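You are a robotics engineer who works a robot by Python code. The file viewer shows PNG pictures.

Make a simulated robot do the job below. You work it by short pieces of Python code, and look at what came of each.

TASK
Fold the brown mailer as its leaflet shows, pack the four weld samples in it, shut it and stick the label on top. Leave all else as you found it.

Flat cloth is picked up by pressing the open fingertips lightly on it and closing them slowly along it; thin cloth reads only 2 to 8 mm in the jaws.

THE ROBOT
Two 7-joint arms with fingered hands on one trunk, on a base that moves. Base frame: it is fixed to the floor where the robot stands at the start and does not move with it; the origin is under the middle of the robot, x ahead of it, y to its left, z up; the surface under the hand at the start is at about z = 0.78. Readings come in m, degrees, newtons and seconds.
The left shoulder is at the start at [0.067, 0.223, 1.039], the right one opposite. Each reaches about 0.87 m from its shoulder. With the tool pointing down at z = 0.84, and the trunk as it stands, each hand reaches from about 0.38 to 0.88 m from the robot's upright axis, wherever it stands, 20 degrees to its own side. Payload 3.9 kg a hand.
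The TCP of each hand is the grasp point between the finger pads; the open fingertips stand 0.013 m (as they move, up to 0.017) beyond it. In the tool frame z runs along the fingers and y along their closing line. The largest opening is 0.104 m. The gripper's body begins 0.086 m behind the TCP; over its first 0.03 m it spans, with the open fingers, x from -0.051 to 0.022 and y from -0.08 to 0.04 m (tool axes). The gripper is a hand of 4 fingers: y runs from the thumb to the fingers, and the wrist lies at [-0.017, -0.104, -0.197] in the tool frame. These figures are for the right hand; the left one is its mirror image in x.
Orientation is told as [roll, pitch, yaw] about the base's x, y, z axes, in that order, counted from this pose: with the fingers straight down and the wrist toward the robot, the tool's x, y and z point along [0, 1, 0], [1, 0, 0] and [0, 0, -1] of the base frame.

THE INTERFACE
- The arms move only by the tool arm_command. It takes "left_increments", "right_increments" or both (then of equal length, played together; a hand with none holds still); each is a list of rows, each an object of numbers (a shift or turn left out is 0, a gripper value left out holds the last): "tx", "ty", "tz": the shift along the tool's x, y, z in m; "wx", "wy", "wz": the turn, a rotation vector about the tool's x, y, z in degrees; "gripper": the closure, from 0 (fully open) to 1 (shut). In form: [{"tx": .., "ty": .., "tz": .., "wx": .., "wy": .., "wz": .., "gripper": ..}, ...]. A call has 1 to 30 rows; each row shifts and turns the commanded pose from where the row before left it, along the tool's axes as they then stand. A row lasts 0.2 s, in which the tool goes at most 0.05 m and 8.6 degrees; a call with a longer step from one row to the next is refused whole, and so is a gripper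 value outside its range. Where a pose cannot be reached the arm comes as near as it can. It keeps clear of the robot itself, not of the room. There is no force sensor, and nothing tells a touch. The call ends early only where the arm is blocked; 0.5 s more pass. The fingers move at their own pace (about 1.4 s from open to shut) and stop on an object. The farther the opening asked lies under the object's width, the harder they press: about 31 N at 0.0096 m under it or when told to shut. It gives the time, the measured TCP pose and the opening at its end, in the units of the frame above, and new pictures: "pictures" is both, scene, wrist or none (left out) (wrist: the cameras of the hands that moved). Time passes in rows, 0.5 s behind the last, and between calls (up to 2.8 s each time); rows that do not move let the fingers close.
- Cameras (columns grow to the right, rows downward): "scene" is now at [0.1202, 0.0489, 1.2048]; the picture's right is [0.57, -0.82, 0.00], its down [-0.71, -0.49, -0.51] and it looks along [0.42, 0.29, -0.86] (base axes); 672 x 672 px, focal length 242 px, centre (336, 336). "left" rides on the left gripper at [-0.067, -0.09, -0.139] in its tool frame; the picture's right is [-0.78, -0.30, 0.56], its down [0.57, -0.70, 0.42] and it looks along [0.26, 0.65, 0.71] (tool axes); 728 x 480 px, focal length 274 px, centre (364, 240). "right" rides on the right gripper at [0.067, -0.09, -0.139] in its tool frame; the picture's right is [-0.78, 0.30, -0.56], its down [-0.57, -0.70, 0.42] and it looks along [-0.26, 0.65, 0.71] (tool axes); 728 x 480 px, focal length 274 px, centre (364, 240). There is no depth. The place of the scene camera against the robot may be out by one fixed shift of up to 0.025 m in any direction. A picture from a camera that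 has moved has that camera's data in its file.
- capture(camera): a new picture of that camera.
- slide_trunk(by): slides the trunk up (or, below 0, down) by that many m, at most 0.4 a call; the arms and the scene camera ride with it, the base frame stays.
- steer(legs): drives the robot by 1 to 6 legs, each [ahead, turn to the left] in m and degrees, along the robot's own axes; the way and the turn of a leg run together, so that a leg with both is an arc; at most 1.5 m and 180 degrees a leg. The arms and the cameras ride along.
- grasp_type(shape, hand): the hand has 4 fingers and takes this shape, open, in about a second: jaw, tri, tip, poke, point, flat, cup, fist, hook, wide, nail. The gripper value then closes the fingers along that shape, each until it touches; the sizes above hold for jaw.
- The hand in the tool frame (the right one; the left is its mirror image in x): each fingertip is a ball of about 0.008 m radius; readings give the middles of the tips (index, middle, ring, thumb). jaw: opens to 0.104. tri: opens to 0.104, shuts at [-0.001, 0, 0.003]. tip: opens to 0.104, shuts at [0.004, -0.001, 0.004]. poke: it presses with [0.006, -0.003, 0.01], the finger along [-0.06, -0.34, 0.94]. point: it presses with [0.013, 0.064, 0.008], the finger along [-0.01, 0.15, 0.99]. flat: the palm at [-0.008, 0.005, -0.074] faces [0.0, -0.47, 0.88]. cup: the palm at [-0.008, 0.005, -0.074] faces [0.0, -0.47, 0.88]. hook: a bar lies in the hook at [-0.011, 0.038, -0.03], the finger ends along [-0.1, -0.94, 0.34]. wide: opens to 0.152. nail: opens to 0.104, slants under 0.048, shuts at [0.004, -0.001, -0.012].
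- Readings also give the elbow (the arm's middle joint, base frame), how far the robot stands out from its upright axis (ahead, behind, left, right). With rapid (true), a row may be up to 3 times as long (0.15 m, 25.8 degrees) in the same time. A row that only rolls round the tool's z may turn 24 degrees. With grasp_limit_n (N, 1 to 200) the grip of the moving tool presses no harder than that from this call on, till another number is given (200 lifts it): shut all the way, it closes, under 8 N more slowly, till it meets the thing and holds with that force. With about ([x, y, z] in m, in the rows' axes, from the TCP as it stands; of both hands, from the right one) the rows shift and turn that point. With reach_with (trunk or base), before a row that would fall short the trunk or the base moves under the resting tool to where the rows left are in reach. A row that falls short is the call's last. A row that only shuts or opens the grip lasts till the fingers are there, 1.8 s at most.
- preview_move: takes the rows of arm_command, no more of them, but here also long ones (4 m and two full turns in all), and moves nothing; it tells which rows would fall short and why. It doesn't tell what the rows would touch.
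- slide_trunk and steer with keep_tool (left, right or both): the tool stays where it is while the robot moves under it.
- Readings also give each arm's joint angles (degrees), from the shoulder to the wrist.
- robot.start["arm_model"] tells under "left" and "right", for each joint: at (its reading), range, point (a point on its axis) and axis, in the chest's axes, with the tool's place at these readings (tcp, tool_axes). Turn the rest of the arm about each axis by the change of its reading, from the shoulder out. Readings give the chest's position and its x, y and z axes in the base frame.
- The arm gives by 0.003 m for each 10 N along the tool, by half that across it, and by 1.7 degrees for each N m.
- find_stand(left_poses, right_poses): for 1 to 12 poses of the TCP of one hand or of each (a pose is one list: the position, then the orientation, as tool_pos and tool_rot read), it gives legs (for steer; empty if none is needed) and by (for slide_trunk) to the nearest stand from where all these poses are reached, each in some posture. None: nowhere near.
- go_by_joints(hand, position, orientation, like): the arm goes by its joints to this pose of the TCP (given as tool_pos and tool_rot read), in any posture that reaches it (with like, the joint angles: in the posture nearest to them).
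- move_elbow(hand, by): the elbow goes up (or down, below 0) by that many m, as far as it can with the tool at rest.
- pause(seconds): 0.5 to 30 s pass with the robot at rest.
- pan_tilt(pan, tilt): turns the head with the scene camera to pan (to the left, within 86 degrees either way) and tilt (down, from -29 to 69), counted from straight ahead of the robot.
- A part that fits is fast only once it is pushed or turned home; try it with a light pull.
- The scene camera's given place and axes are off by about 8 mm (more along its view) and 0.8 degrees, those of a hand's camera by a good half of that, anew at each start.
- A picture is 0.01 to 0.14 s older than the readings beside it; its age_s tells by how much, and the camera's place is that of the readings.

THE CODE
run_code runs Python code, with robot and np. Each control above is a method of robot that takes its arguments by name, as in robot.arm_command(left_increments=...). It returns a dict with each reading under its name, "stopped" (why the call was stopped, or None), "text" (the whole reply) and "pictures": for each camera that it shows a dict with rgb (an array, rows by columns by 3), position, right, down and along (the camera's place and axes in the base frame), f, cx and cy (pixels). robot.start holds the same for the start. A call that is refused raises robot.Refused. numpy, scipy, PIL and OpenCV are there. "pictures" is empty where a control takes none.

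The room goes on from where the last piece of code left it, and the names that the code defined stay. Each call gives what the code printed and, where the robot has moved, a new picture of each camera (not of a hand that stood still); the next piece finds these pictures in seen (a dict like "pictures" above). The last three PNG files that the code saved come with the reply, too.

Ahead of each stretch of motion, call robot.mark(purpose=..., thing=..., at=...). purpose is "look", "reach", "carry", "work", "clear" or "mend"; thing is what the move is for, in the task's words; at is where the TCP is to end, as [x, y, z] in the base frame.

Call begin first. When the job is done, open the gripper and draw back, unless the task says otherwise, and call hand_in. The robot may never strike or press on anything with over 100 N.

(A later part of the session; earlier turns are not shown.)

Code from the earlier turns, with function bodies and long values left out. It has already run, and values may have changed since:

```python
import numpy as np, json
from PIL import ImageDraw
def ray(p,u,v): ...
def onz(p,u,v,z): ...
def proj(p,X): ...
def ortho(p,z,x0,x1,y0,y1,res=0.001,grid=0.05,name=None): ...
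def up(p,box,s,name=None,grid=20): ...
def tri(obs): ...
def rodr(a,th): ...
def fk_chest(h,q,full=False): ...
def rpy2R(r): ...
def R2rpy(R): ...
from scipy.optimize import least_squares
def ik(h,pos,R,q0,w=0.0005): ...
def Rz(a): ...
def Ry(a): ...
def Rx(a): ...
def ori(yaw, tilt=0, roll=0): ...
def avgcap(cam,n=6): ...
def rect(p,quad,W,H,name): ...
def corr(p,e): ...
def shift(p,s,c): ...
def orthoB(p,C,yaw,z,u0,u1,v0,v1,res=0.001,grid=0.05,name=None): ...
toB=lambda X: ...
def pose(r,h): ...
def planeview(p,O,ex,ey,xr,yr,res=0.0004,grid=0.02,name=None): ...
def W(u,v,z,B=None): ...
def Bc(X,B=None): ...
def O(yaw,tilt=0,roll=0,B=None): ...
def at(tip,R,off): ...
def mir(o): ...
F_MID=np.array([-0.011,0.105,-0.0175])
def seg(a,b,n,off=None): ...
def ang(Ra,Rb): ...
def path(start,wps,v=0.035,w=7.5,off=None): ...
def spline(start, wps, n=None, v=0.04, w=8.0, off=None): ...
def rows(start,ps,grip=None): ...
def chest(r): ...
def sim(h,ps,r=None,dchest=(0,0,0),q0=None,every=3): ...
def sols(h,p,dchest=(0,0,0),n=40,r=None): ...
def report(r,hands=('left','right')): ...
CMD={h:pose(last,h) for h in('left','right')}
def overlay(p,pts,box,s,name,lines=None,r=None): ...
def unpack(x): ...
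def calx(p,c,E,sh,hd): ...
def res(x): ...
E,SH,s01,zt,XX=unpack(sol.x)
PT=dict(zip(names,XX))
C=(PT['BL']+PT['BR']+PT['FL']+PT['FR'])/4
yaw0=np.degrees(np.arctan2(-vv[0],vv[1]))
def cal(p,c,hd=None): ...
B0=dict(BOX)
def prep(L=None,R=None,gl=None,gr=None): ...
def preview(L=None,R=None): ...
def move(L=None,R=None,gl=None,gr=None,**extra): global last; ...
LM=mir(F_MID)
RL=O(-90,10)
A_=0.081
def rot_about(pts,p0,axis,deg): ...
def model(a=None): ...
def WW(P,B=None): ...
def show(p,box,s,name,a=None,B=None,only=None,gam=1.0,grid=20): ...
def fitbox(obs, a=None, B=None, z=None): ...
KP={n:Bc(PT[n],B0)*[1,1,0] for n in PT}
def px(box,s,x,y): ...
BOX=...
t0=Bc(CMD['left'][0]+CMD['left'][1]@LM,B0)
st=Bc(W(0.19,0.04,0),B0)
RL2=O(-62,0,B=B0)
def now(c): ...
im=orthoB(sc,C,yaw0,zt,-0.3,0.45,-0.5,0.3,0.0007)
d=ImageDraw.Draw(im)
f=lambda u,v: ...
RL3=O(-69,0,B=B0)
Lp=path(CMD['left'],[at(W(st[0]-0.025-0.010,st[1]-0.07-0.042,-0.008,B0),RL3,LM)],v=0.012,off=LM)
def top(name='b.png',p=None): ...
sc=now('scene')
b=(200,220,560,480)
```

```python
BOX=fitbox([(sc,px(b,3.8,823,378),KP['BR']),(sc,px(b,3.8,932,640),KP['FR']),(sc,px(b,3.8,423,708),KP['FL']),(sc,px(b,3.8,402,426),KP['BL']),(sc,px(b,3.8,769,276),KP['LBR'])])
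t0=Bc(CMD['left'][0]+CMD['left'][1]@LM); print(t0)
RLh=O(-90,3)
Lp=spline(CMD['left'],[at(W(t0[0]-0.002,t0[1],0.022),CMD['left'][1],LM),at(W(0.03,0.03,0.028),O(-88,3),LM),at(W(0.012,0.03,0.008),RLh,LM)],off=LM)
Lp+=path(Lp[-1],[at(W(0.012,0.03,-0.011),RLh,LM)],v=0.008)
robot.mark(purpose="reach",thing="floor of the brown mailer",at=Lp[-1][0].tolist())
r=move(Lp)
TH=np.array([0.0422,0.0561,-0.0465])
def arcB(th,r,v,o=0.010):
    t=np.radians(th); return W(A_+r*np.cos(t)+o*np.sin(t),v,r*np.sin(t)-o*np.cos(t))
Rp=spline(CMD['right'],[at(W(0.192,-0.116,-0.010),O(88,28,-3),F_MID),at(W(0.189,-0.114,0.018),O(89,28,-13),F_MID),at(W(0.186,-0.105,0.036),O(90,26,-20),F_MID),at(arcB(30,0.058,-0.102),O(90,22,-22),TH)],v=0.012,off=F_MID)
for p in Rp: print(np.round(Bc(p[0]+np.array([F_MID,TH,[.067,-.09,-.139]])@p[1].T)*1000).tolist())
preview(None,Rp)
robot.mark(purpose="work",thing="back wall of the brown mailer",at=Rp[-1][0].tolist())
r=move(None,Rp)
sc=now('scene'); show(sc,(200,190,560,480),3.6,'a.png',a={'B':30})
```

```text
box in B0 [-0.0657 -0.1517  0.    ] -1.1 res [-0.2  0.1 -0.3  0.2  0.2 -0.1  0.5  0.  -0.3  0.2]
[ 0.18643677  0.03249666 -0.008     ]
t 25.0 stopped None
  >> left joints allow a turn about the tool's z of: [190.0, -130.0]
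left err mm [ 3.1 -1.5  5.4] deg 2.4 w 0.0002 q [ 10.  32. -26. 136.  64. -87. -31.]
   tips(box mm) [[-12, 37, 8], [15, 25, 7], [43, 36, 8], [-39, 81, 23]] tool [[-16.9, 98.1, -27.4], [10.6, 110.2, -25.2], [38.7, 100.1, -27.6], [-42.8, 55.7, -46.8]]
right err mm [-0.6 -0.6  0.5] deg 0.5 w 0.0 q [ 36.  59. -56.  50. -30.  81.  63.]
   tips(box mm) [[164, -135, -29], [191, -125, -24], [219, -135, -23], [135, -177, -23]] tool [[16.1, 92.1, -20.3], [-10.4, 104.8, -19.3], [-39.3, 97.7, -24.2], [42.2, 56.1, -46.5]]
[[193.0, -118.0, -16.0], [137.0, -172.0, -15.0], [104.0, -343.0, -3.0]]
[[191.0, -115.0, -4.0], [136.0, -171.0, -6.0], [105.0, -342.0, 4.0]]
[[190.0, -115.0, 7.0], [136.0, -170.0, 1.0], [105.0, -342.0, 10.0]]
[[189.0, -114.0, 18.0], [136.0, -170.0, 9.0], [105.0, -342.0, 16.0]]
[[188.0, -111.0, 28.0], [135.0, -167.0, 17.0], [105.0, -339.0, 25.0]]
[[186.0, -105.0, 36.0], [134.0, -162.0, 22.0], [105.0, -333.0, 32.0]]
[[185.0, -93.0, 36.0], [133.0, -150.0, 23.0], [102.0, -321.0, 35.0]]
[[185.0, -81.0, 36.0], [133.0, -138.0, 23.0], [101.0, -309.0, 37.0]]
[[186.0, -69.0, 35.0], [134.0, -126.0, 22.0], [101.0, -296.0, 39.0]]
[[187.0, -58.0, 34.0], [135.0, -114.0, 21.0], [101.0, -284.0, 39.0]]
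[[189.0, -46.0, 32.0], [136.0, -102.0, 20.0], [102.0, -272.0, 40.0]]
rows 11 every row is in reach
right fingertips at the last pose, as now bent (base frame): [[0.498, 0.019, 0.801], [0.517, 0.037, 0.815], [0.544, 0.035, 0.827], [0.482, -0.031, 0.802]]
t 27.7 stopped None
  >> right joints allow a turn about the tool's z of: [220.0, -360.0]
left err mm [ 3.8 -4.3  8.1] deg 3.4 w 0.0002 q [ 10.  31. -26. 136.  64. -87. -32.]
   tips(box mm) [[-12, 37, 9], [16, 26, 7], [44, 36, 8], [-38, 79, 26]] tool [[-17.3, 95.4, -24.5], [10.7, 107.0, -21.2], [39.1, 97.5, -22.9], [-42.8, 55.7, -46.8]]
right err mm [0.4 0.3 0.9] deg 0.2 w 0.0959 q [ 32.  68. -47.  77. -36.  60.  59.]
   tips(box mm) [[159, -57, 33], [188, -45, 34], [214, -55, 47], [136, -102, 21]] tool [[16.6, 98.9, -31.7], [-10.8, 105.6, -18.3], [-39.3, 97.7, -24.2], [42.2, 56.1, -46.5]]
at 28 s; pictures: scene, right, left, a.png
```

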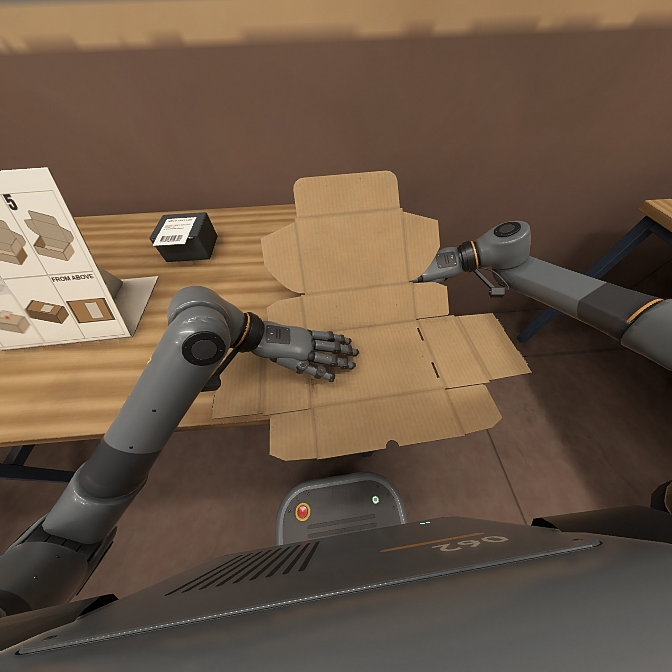

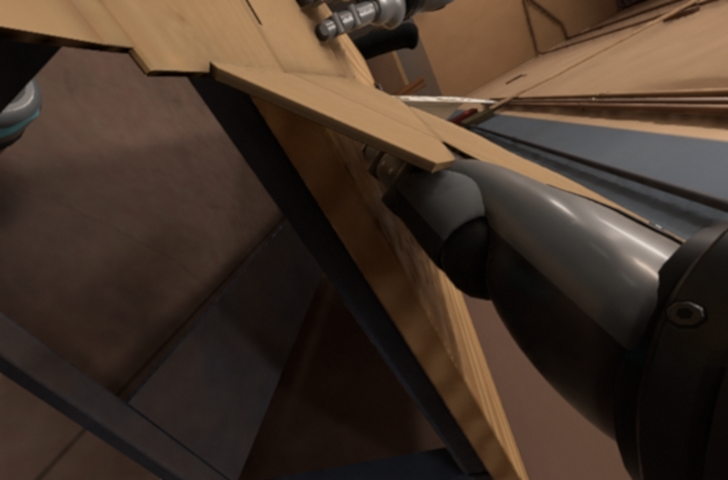

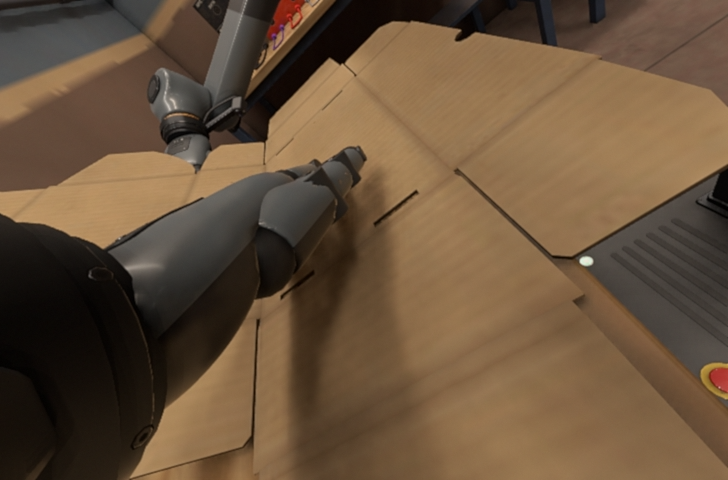

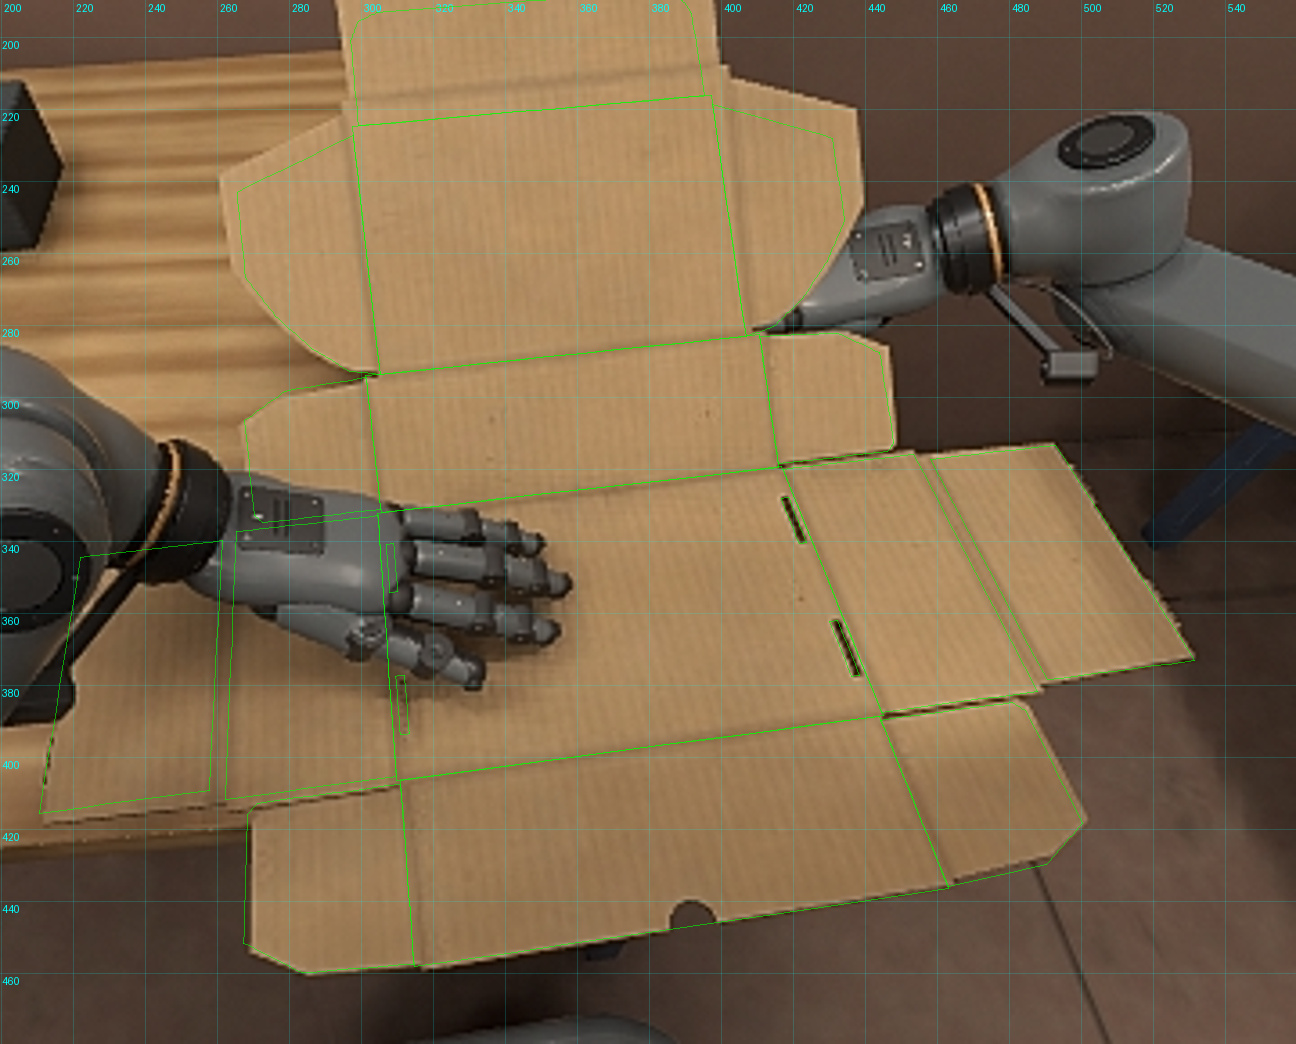

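```python
def arcpath(f,th0,th1,step,Rf,off):
    n=int(np.ceil(abs(th1-th0)/step)); return [at(f(th0+(th1-th0)*i/n),Rf(i/n),off) for i in range(1,n+1)]
Rp=arcpath(lambda th:arcB(th,0.062,-0.100),30,116,9,lambda s:O(90,22-8*s,-22+8*s),TH)
robot.mark(purpose="work",thing="back wall of the brown mailer",at=Rp[-1][0].tolist())
r=move(None,Rp)
sc=now('scene'); show(sc,(160,60,580,480),2.8,'a.png',a={'B':116})
```

```text
t 30.3 stopped None
  >> right joints allow a turn about the tool's z of: [190.0, -280.0]
left err mm [ 1.9 -4.5  8.7] deg 3.4 w 0.0002 q [ 10.  31. -26. 136.  65. -87. -32.]
   tips(box mm) [[-15, 37, 9], [13, 26, 6], [41, 36, 10], [-41, 79, 27]] tool [[-17.2, 96.1, -23.9], [10.6, 106.1, -20.1], [38.8, 96.7, -24.4], [-42.8, 55.7, -46.8]]
right err mm [0.3 0.2 3.5] deg 0.2 w 0.0 q [ 26.  87. -45. 100. -37.  54.  75.]
   tips(box mm) [[92, -58, 55], [119, -45, 62], [145, -54, 72], [66, -99, 65]] tool [[16.0, 93.1, -21.4], [-11.3, 106.0, -18.6], [-39.3, 97.7, -24.2], [38.7, 56.7, -46.9]]
at 30 s; pictures: scene, right, a.png
```

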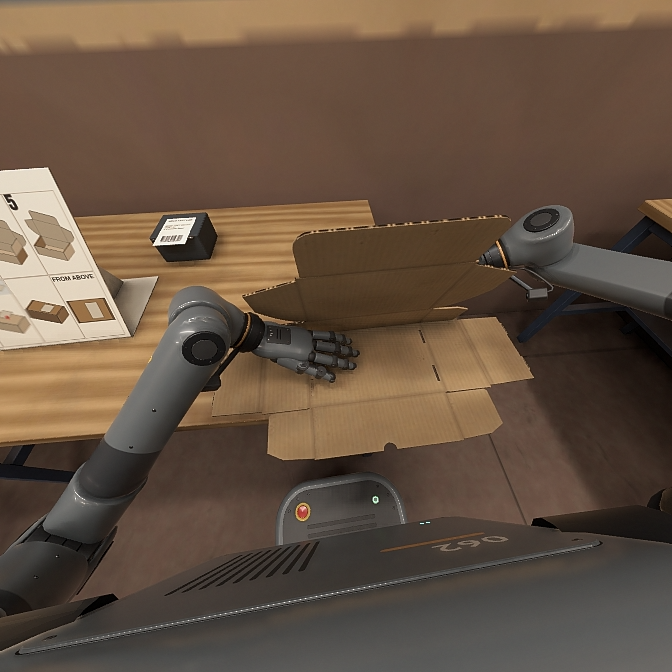

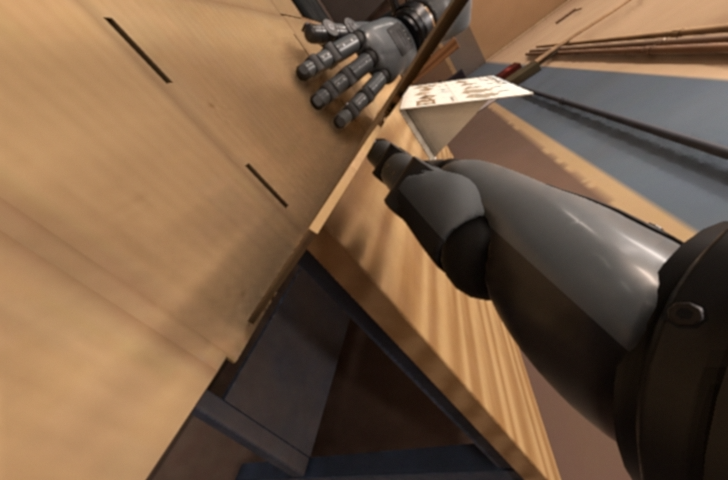

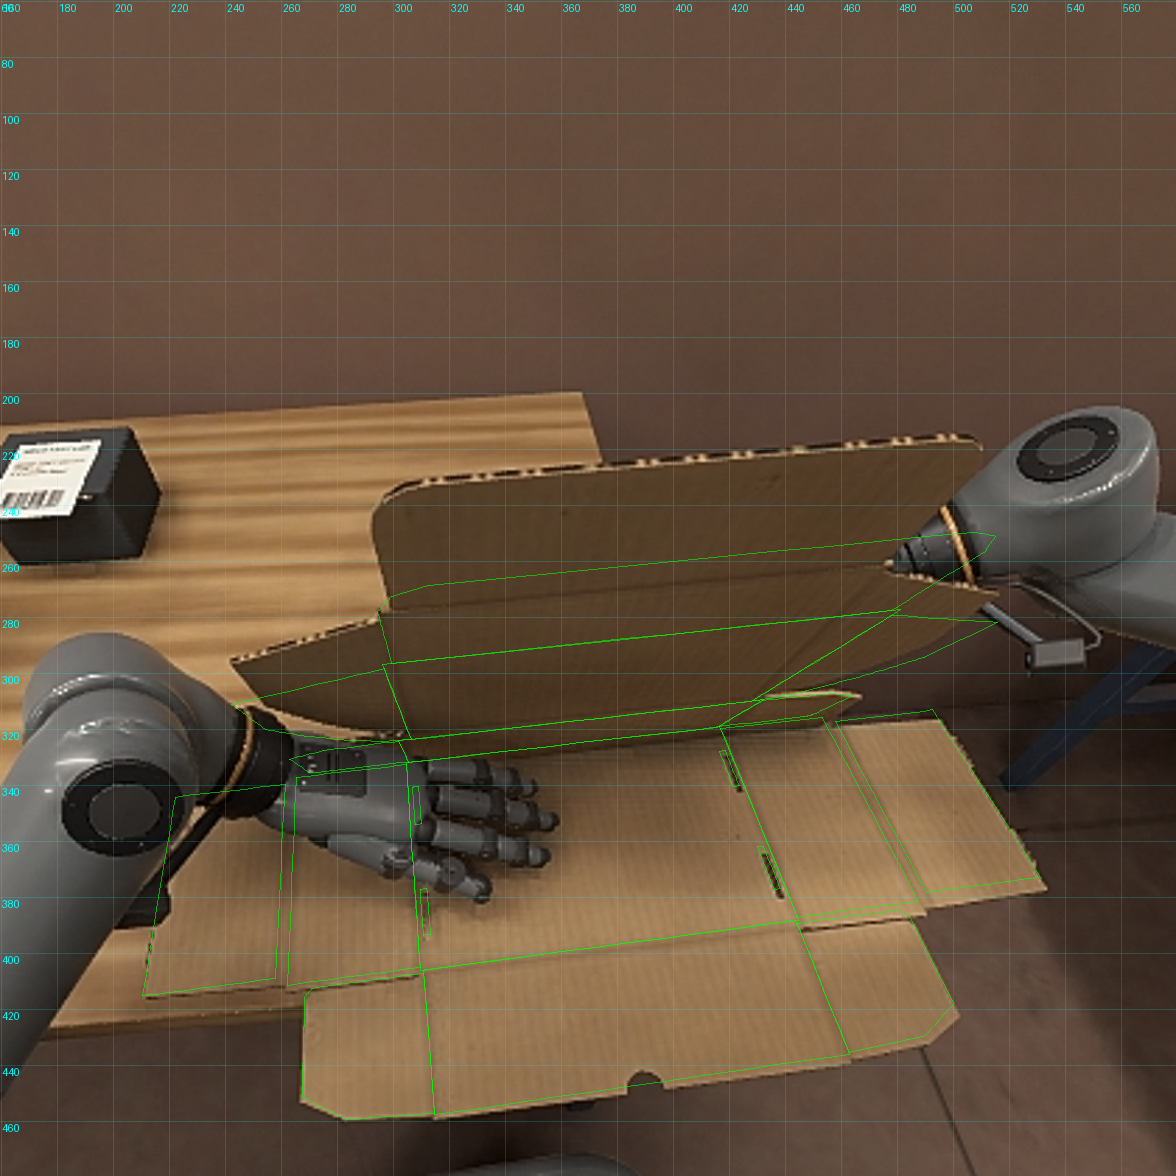

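```python
Rp=arcpath(lambda th:arcB(th,0.062,-0.100),116,76,10,lambda s:O(90,14,-14),TH)
robot.mark(purpose="work",thing="back wall of the brown mailer",at=Rp[-1][0].tolist())
r=move(None,Rp)
sc=now('scene'); b=(160,60,580,480); show(sc,b,2.8,'a.png',a={'B':85})
```

```text
t 31.7 stopped None
  >> right joints allow a turn about the tool's z of: [60.0, -280.0]
left err mm [ 1.9 -4.8  8.9] deg 3.4 w 0.0002 q [ 10.  31. -26. 136.  65. -87. -32.]
   tips(box mm) [[-15, 36, 9], [13, 26, 7], [41, 36, 10], [-41, 79, 27]] tool [[-17.2, 96.1, -23.9], [10.6, 106.1, -20.1], [38.8, 96.7, -24.4], [-42.8, 55.7, -46.8]]
right err mm [0.3 0.7 1.5] deg 0.3 w 0.0 q [ 35.  79. -49.  89. -41.  58.  76.]
   tips(box mm) [[135, -57, 51], [161, -44, 57], [188, -53, 68], [105, -100, 60]] tool [[16.0, 93.1, -21.4], [-11.3, 106.0, -18.6], [-39.3, 97.7, -24.2], [43.1, 55.5, -47.4]]
at 32 s; pictures: scene, right, a.png
```

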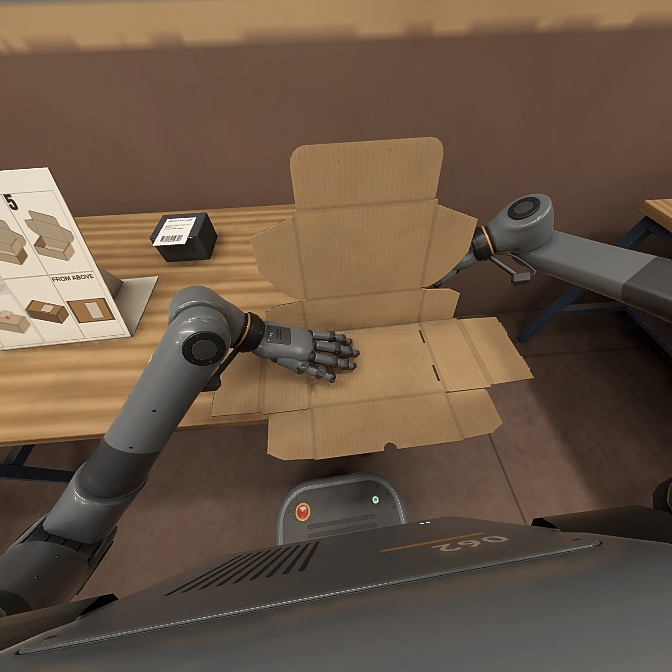

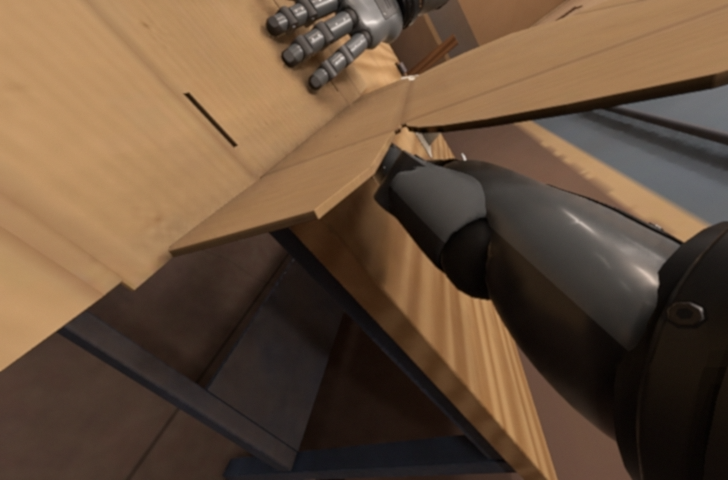

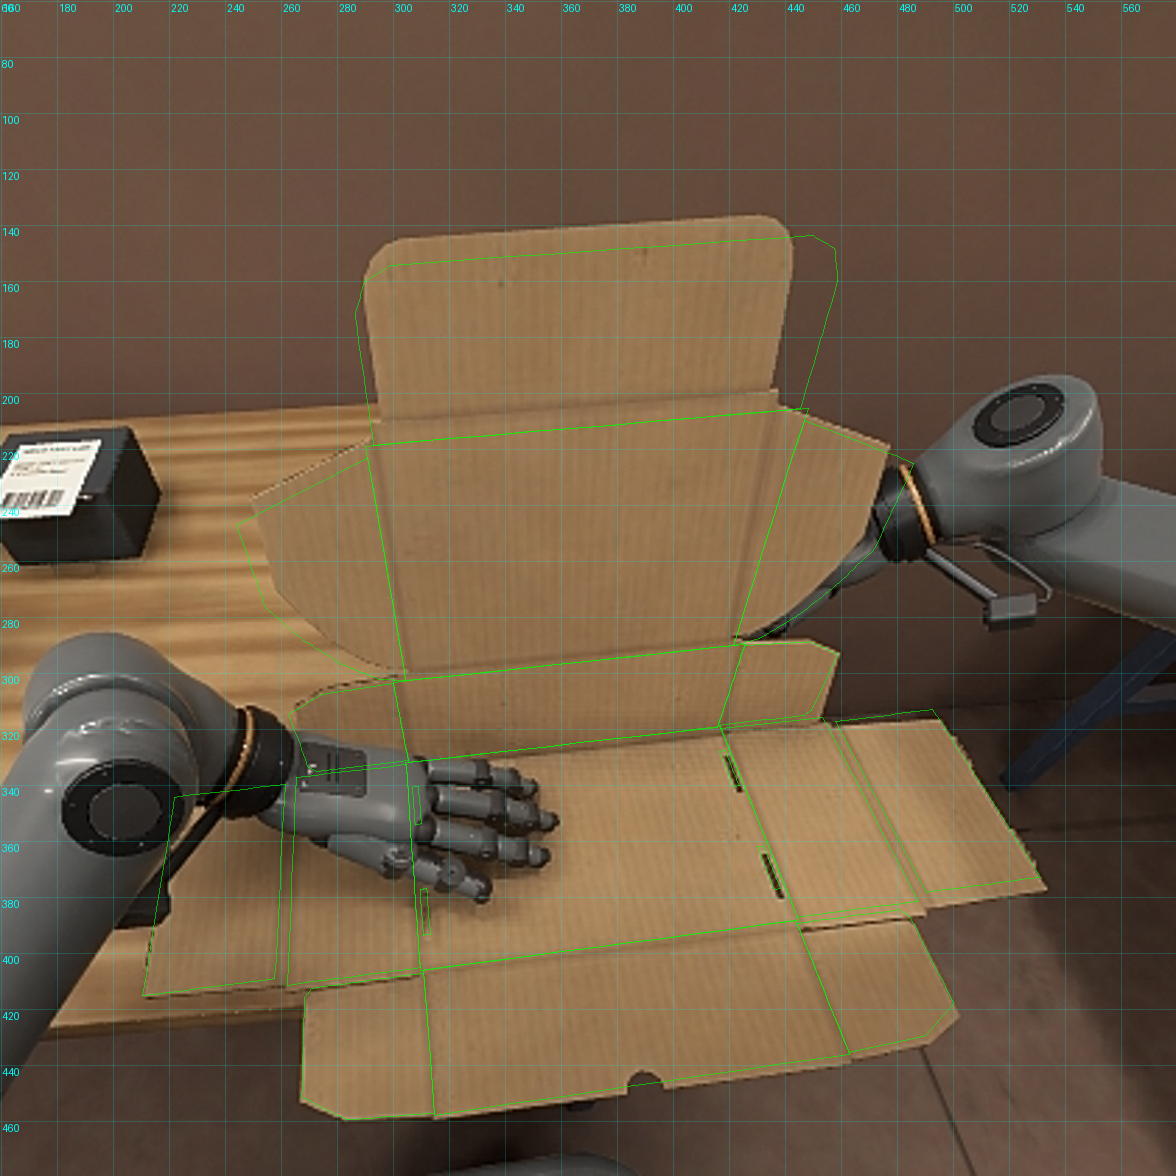

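```python
def fitall(obs,a0,free,B=None,posefree=True,verbose=True):
    # obs: (picture, px, panel, corner index or None for centre)
    B=B or BOX
    def un(x):
        a=dict(a0); a.update(dict(zip(free,x[3:])))
        return ({'C':np.array([x[0],x[1],zt]),'yaw':x[2]} if posefree else B),a
    def f(x):
        Bx,a=un(x); M=model(a); out=[]
        for p,uv,k,i in obs:
            P=M[k].mean(0) if i is None else M[k][i]
            out.append(proj(p,WW([P],Bx)[0])-uv)
        out.append(1e-3*(x-x0)); return np.concatenate(out)
    x0=np.r_[B['C'][:2],B['yaw'],[a0.get(k,0) for k in free]]
    s=least_squares(f,x0,x_scale=np.r_[.001,.001,np.ones(len(free)+1)]); Bx,a=un(s.x)
    if verbose: print('box in B0',np.round(Bc(Bx['C'],B0),4),round(Bx['yaw']-B0['yaw'],2),{k:round(a[k],1) for k in free},'res',np.round(s.fun[:2*len(obs)],1))
    return Bx,a
pr=now('right'); q=lambda x,y:px(b,2.8,x,y)
obs=[(sc,q(801,930),'F',0),(sc,q(421,974),'F',3),(sc,q(1046,888),'IR',1),(sc,q(143,997),'IL',1),(sc,q(734,774),'sRB',None),(sc,q(772,875),'sRF',None),
(sc,q(838,657),'eBR',3),(sc,q(890,443),'dR',5),(sc,q(250,496),'dL',5),(sc,q(778,393),'lid',1),(sc,q(374,417),'lid',2),(sc,q(734,637),'lid',0),(sc,q(407,676),'lid',3),
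(pr,(317,216),'eBR',3),(pr,(170,249),'eBR',2),(pr,(210,119),'sRB',None)]
BOX,ANG=fitall(obs,{'B':78},['B','lid','eBR','dR'])
show(pr,(0,0,728,400),1.9,'a.png',a=ANG)
```

```text
box in B0 [-0.0719 -0.1521  0.    ] -1.88 {'B': np.float64(71.1), 'lid': np.float64(3.7), 'eBR': np.float64(3.6), 'dR': np.float64(2.3)} res [-0.5  0.7  0.8  1.2  1.1  1.1 -0.5  0.9 -0.   0.9  0.3  0.9  0.  -0.9
 -0.7  1.3  0.5  0.3  0.4 -1.8 -0.9  0.7 -1.9  0.2  0.5 -2.7 -2.2  0.6
  1.2 -0.5  0.1  2. ]
at 32 s; pictures: a.png
```

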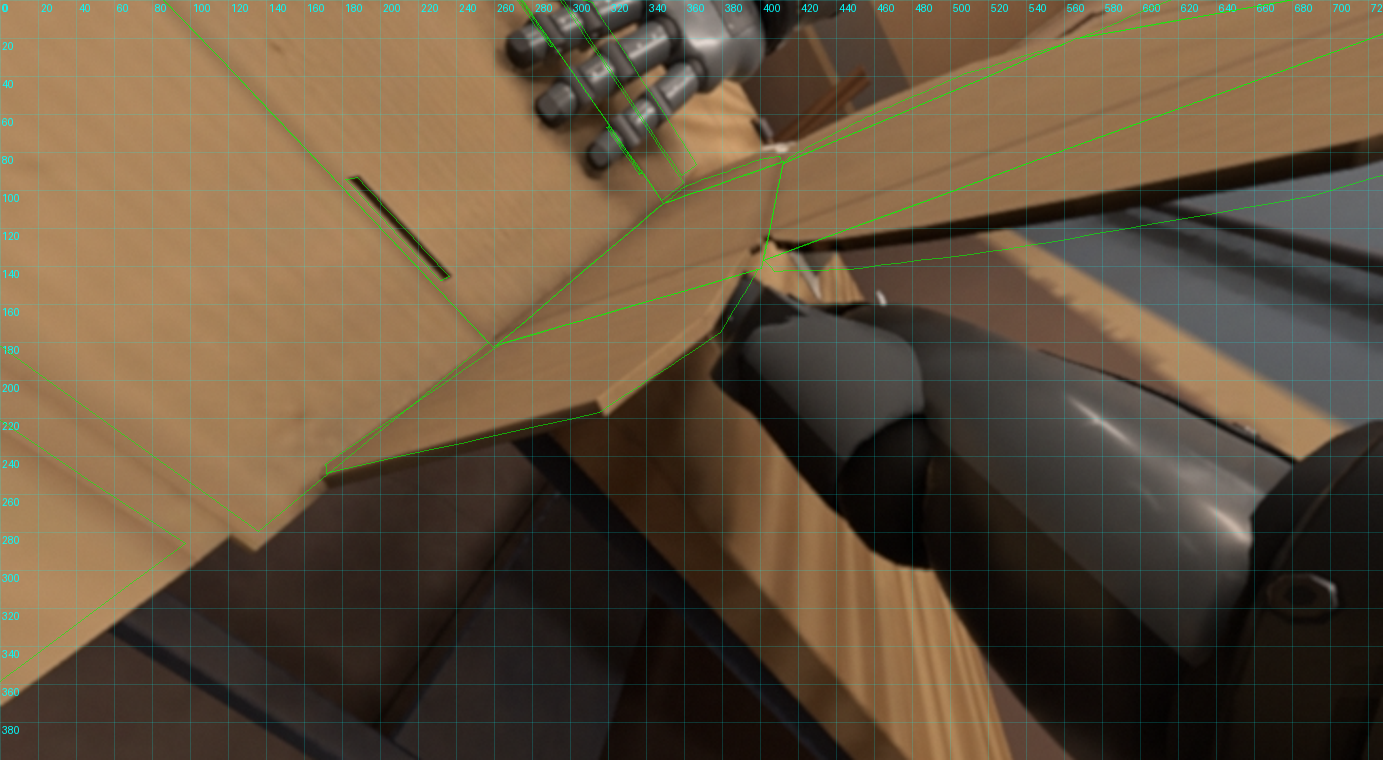

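```python
Rp=arcpath(lambda th:arcB(th,0.064,-0.100),71,42,10,lambda s:O(90,14+6*s,-14),TH)
robot.mark(purpose="work",thing="back wall of the brown mailer",at=Rp[-1][0].tolist())
r=move(None,Rp)
sc=now('scene'); b=(200,110,560,470); show(sc,b,3.2,'a.png',a={'B':55,'lid':4})
```

```text
t 32.8 stopped None
  >> right joints allow a turn about the tool's z of: [200.0, -280.0]
left err mm [ 0.6 -4.7  9.6] deg 3.5 w 0.0002 q [ 10.  31. -26. 136.  65. -87. -32.]
   tips(box mm) [[-11, 37, 10], [17, 27, 8], [45, 37, 11], [-37, 79, 28]] tool [[-17.2, 96.1, -23.9], [10.6, 106.1, -20.1], [38.8, 96.7, -24.4], [-42.8, 55.7, -46.8]]
right err mm [-0.5  0.1 -1.5] deg 0.3 w 0.0 q [ 34.  71. -49.  79. -38.  61.  69.]
   tips(box mm) [[163, -56, 29], [189, -43, 38], [215, -53, 47], [135, -99, 34]] tool [[16.0, 93.1, -21.4], [-11.3, 106.0, -18.6], [-39.3, 97.7, -24.2], [41.9, 56.8, -46.1]]
at 33 s; pictures: scene, right, a.png
```

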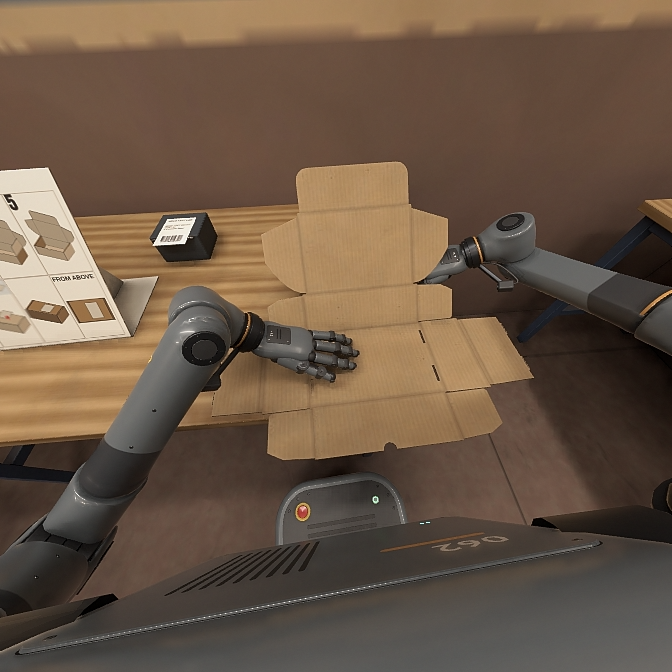

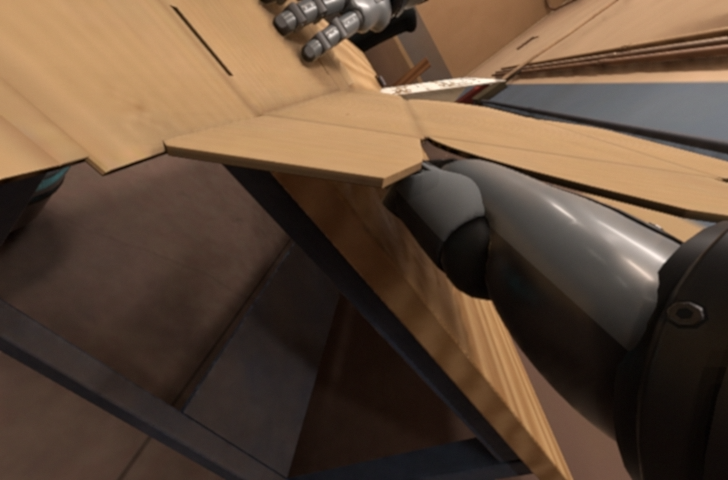

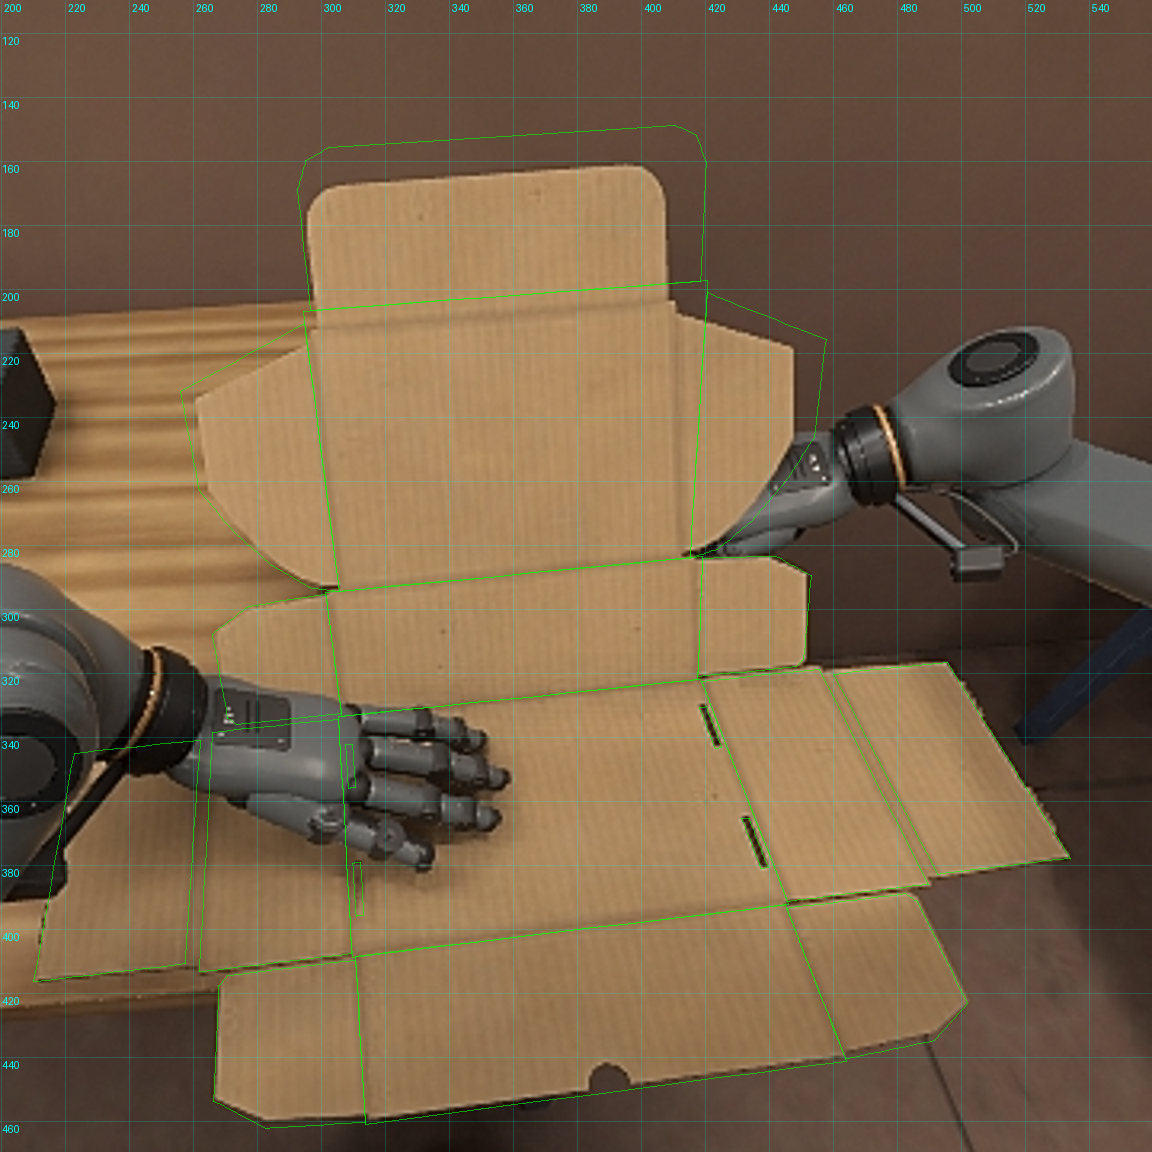

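```python
pr=now('right'); q=lambda x,y:px(b,3.2,x,y)
obs=[(sc,q(786,904),'F',0),(sc,q(355,957),'F',3),(sc,q(1070,857),'IR',1),(sc,q(35,982),'IL',1),(sc,q(709,725),'sRB',None),(sc,q(754,842),'sRF',None),
(sc,q(810,576),'eBR',3),(sc,q(794,348),'dR',5),(sc,q(194,399),'dL',5),(sc,q(675,300),'lid',1),(sc,q(310,331),'lid',2),(sc,q(682,555),'lid',0),(sc,q(339,590),'lid',3),
(pr,(383,183),'eBR',3),(pr,(166,148),'eBR',2),(pr,(202,41),'sRB',None)]
_,ANG=fitall(obs,{'B':45},['B','lid','eBR','dR'])
show(pr,(150,50,728,300),2.4,'a.png',gam=0.7,grid=0)
pl=now('left'); show(pl,(0,0,728,480),1.8,'b.png',a=ANG,gam=0.8,grid=0)
```

```text
box in B0 [-0.0716 -0.1529  0.    ] -1.81 {'B': np.float64(45.6), 'lid': np.float64(0.2), 'eBR': np.float64(3.1), 'dR': np.float64(4.7)} res [ 0.2 -0.   0.7 -0.3  0.4 -0.   0.1 -0.1  0.7  0.5  0.6 -0.  -1.1 -0.6
  0.1  0.2  0.9  0.3  0.   0.1  0.2 -0.8  0.2  0.4  0.6 -0.3 -1.7 -0.4
  1.4 -0.3 -2.1  2.3]
at 33 s; pictures: a.png, b.png
```

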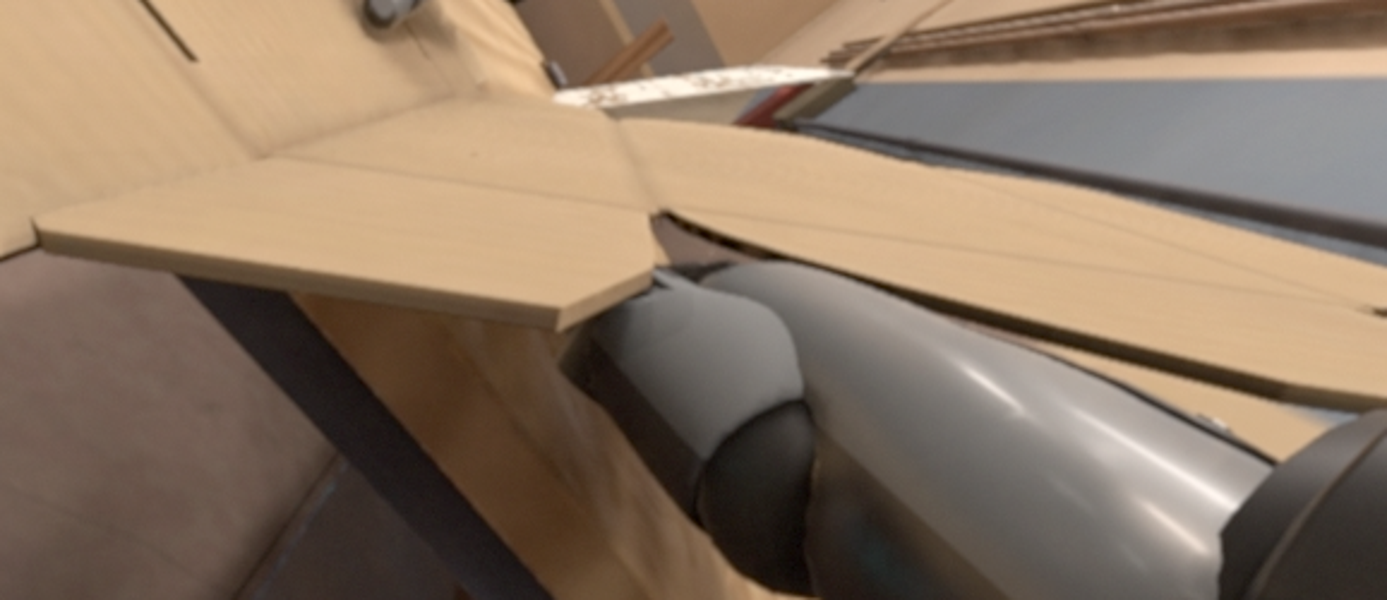

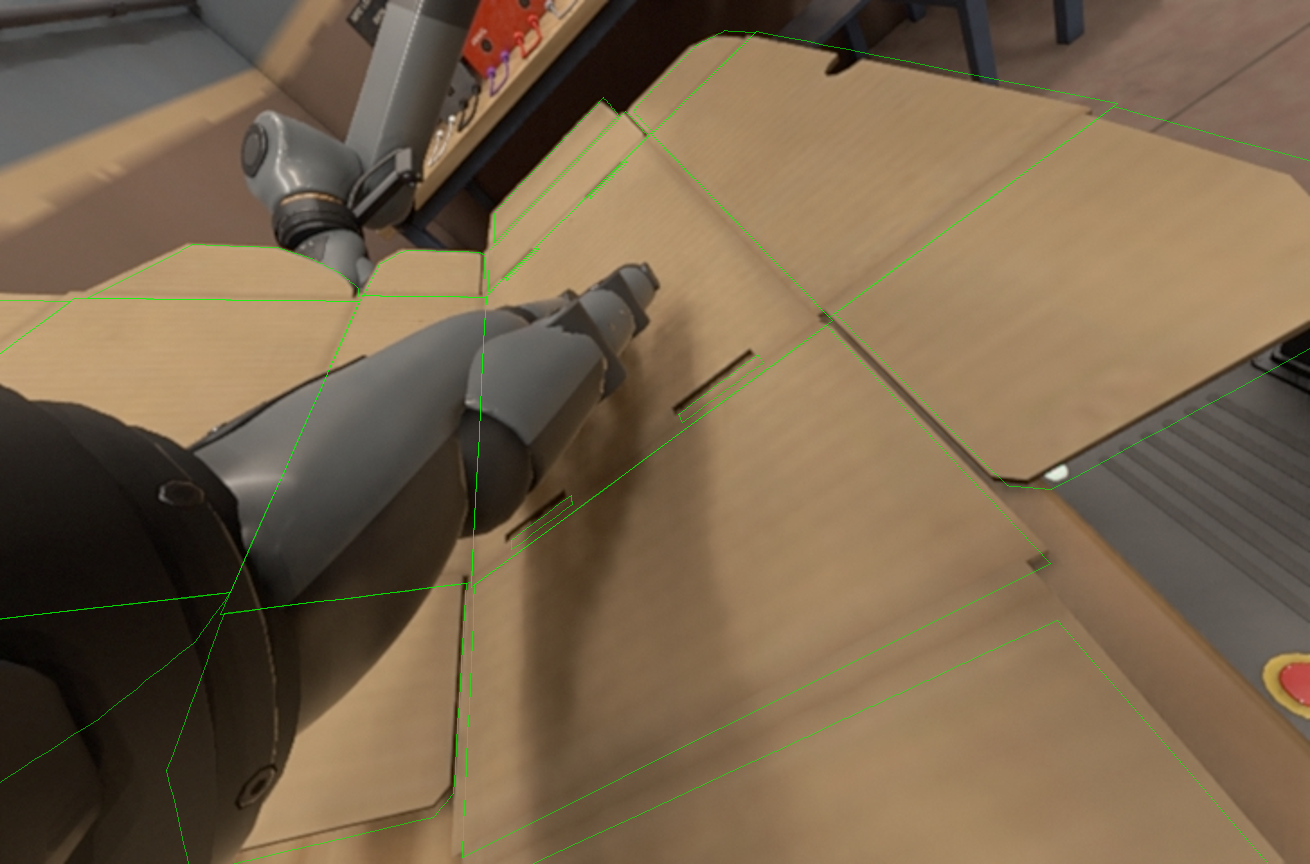

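```python
Rp=arcpath(lambda th:arcB(th,0.064,-0.090),42,112,12,lambda s:O(90,20-6*s,-14),TH)
robot.mark(purpose="work",thing="back wall of the brown mailer",at=Rp[-1][0].tolist())
r=move(None,Rp)
t0=Bc(CMD['left'][0]+CMD['left'][1]@LM); print(t0)
RLh=O(-90,3)
Lp=spline(CMD['left'],[at(W(t0[0]-0.002,t0[1]+0.004,0.018),RLh,LM),at(W(0.003,0.20,0.024),RLh,LM),at(W(0.003,0.228,0.008),RLh,LM)],off=LM)
Lp+=path(Lp[-1],[at(W(0.003,0.228,-0.011),RLh,LM)],v=0.01)
preview(Lp)
robot.mark(purpose="reach",thing="left flap of the brown mailer",at=Lp[-1][0].tolist())
r=move(Lp)
Rp=arcpath(lambda th:arcB(th,0.064,-0.090),112,140,10,lambda s:O(90,14,-14),TH)
robot.mark(purpose="work",thing="back wall of the brown mailer",at=Rp[-1][0].tolist())
r=move(None,Rp)
sc=now('scene'); b=(160,200,620,560); show(sc,b,2.8,'a.png',a={'B':138,'lid':4})
```

```text
t 34.6 stopped None
  >> right joints allow a turn about the tool's z of: [190.0, -280.0]
left err mm [ 0.9 -4.5  9.6] deg 3.4 w 0.0002 q [ 10.  31. -26. 136.  65. -87. -32.]
   tips(box mm) [[-11, 37, 10], [17, 27, 7], [45, 37, 11], [-37, 79, 28]] tool [[-17.2, 96.1, -23.9], [10.9, 105.9, -19.7], [38.8, 96.7, -24.4], [-42.8, 55.7, -46.8]]
right err mm [-1.7  2.  -1.3] deg 0.1 w 0.0 q [ 25.  88. -44. 102. -38.  52.  76.]
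   tips(box mm) [[94, -47, 52], [120, -33, 60], [147, -42, 70], [67, -86, 63]] tool [[16.0, 92.3, -20.7], [-11.3, 106.0, -18.6], [-39.3, 97.7, -24.2], [39.5, 57.6, -46.7]]
[ 0.01772238  0.03078222 -0.011     ]
rows 8 every row is in reach
left fingertips at the last pose, as now bent (base frame): [[0.236, 0.251, 0.777], [0.265, 0.249, 0.772], [0.29, 0.265, 0.777], [0.201, 0.285, 0.798]]
t 36.7 stopped None
  >> left joints allow a turn about the tool's z of: [160.0, -30.0]
left err mm [-0.  -0.9  7.2] deg 3.0 w 0.0002 q [ -8.  42.   9. 132.  90. -97. -56.]
   tips(box mm) [[-25, 237, 7], [3, 225, 6], [30, 236, 10], [-51, 280, 25]] tool [[-16.9, 97.0, -24.5], [11.1, 109.0, -21.9], [38.7, 98.3, -26.3], [-42.8, 55.7, -46.8]]
right err mm [-1.6  2.  -1.1] deg 0.4 w 0.0 q [ 25.  88. -44. 102. -38.  52.  76.]
   tips(box mm) [[94, -46, 52], [120, -33, 60], [146, -42, 71], [65, -89, 62]] tool [[16.1, 92.5, -20.1], [-11.3, 106.0, -18.6], [-39.3, 97.7, -24.2], [41.5, 55.7, -47.1]]
t 37.9 stopped None
  >> right joints allow a turn about the tool's z of: [100.0, -280.0]
left err mm [ 1.1 -2.   7.7] deg 2.9 w 0.0002 q [ -8.  42.   8. 133.  90. -97. -56.]
   tips(box mm) [[-25, 237, 8], [3, 225, 8], [32, 235, 8], [-50, 279, 25]] tool [[-17.2, 95.9, -25.3], [10.0, 108.0, -23.1], [39.2, 97.6, -23.7], [-42.8, 55.7, -46.8]]
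right err mm [-0.5 -0.8 -0.5] deg 0.3 w 0.0 q [ 19.  92. -42. 107. -35.  48.  72.]
   tips(box mm) [[67, -48, 38], [93, -36, 47], [119, -45, 57], [39, -90, 49]] tool [[16.2, 93.4, -20.2], [-11.3, 106.0, -18.6], [-39.3, 97.7, -24.2], [40.5, 57.4, -47.1]]
at 38 s; pictures: scene, right, left, a.png
```

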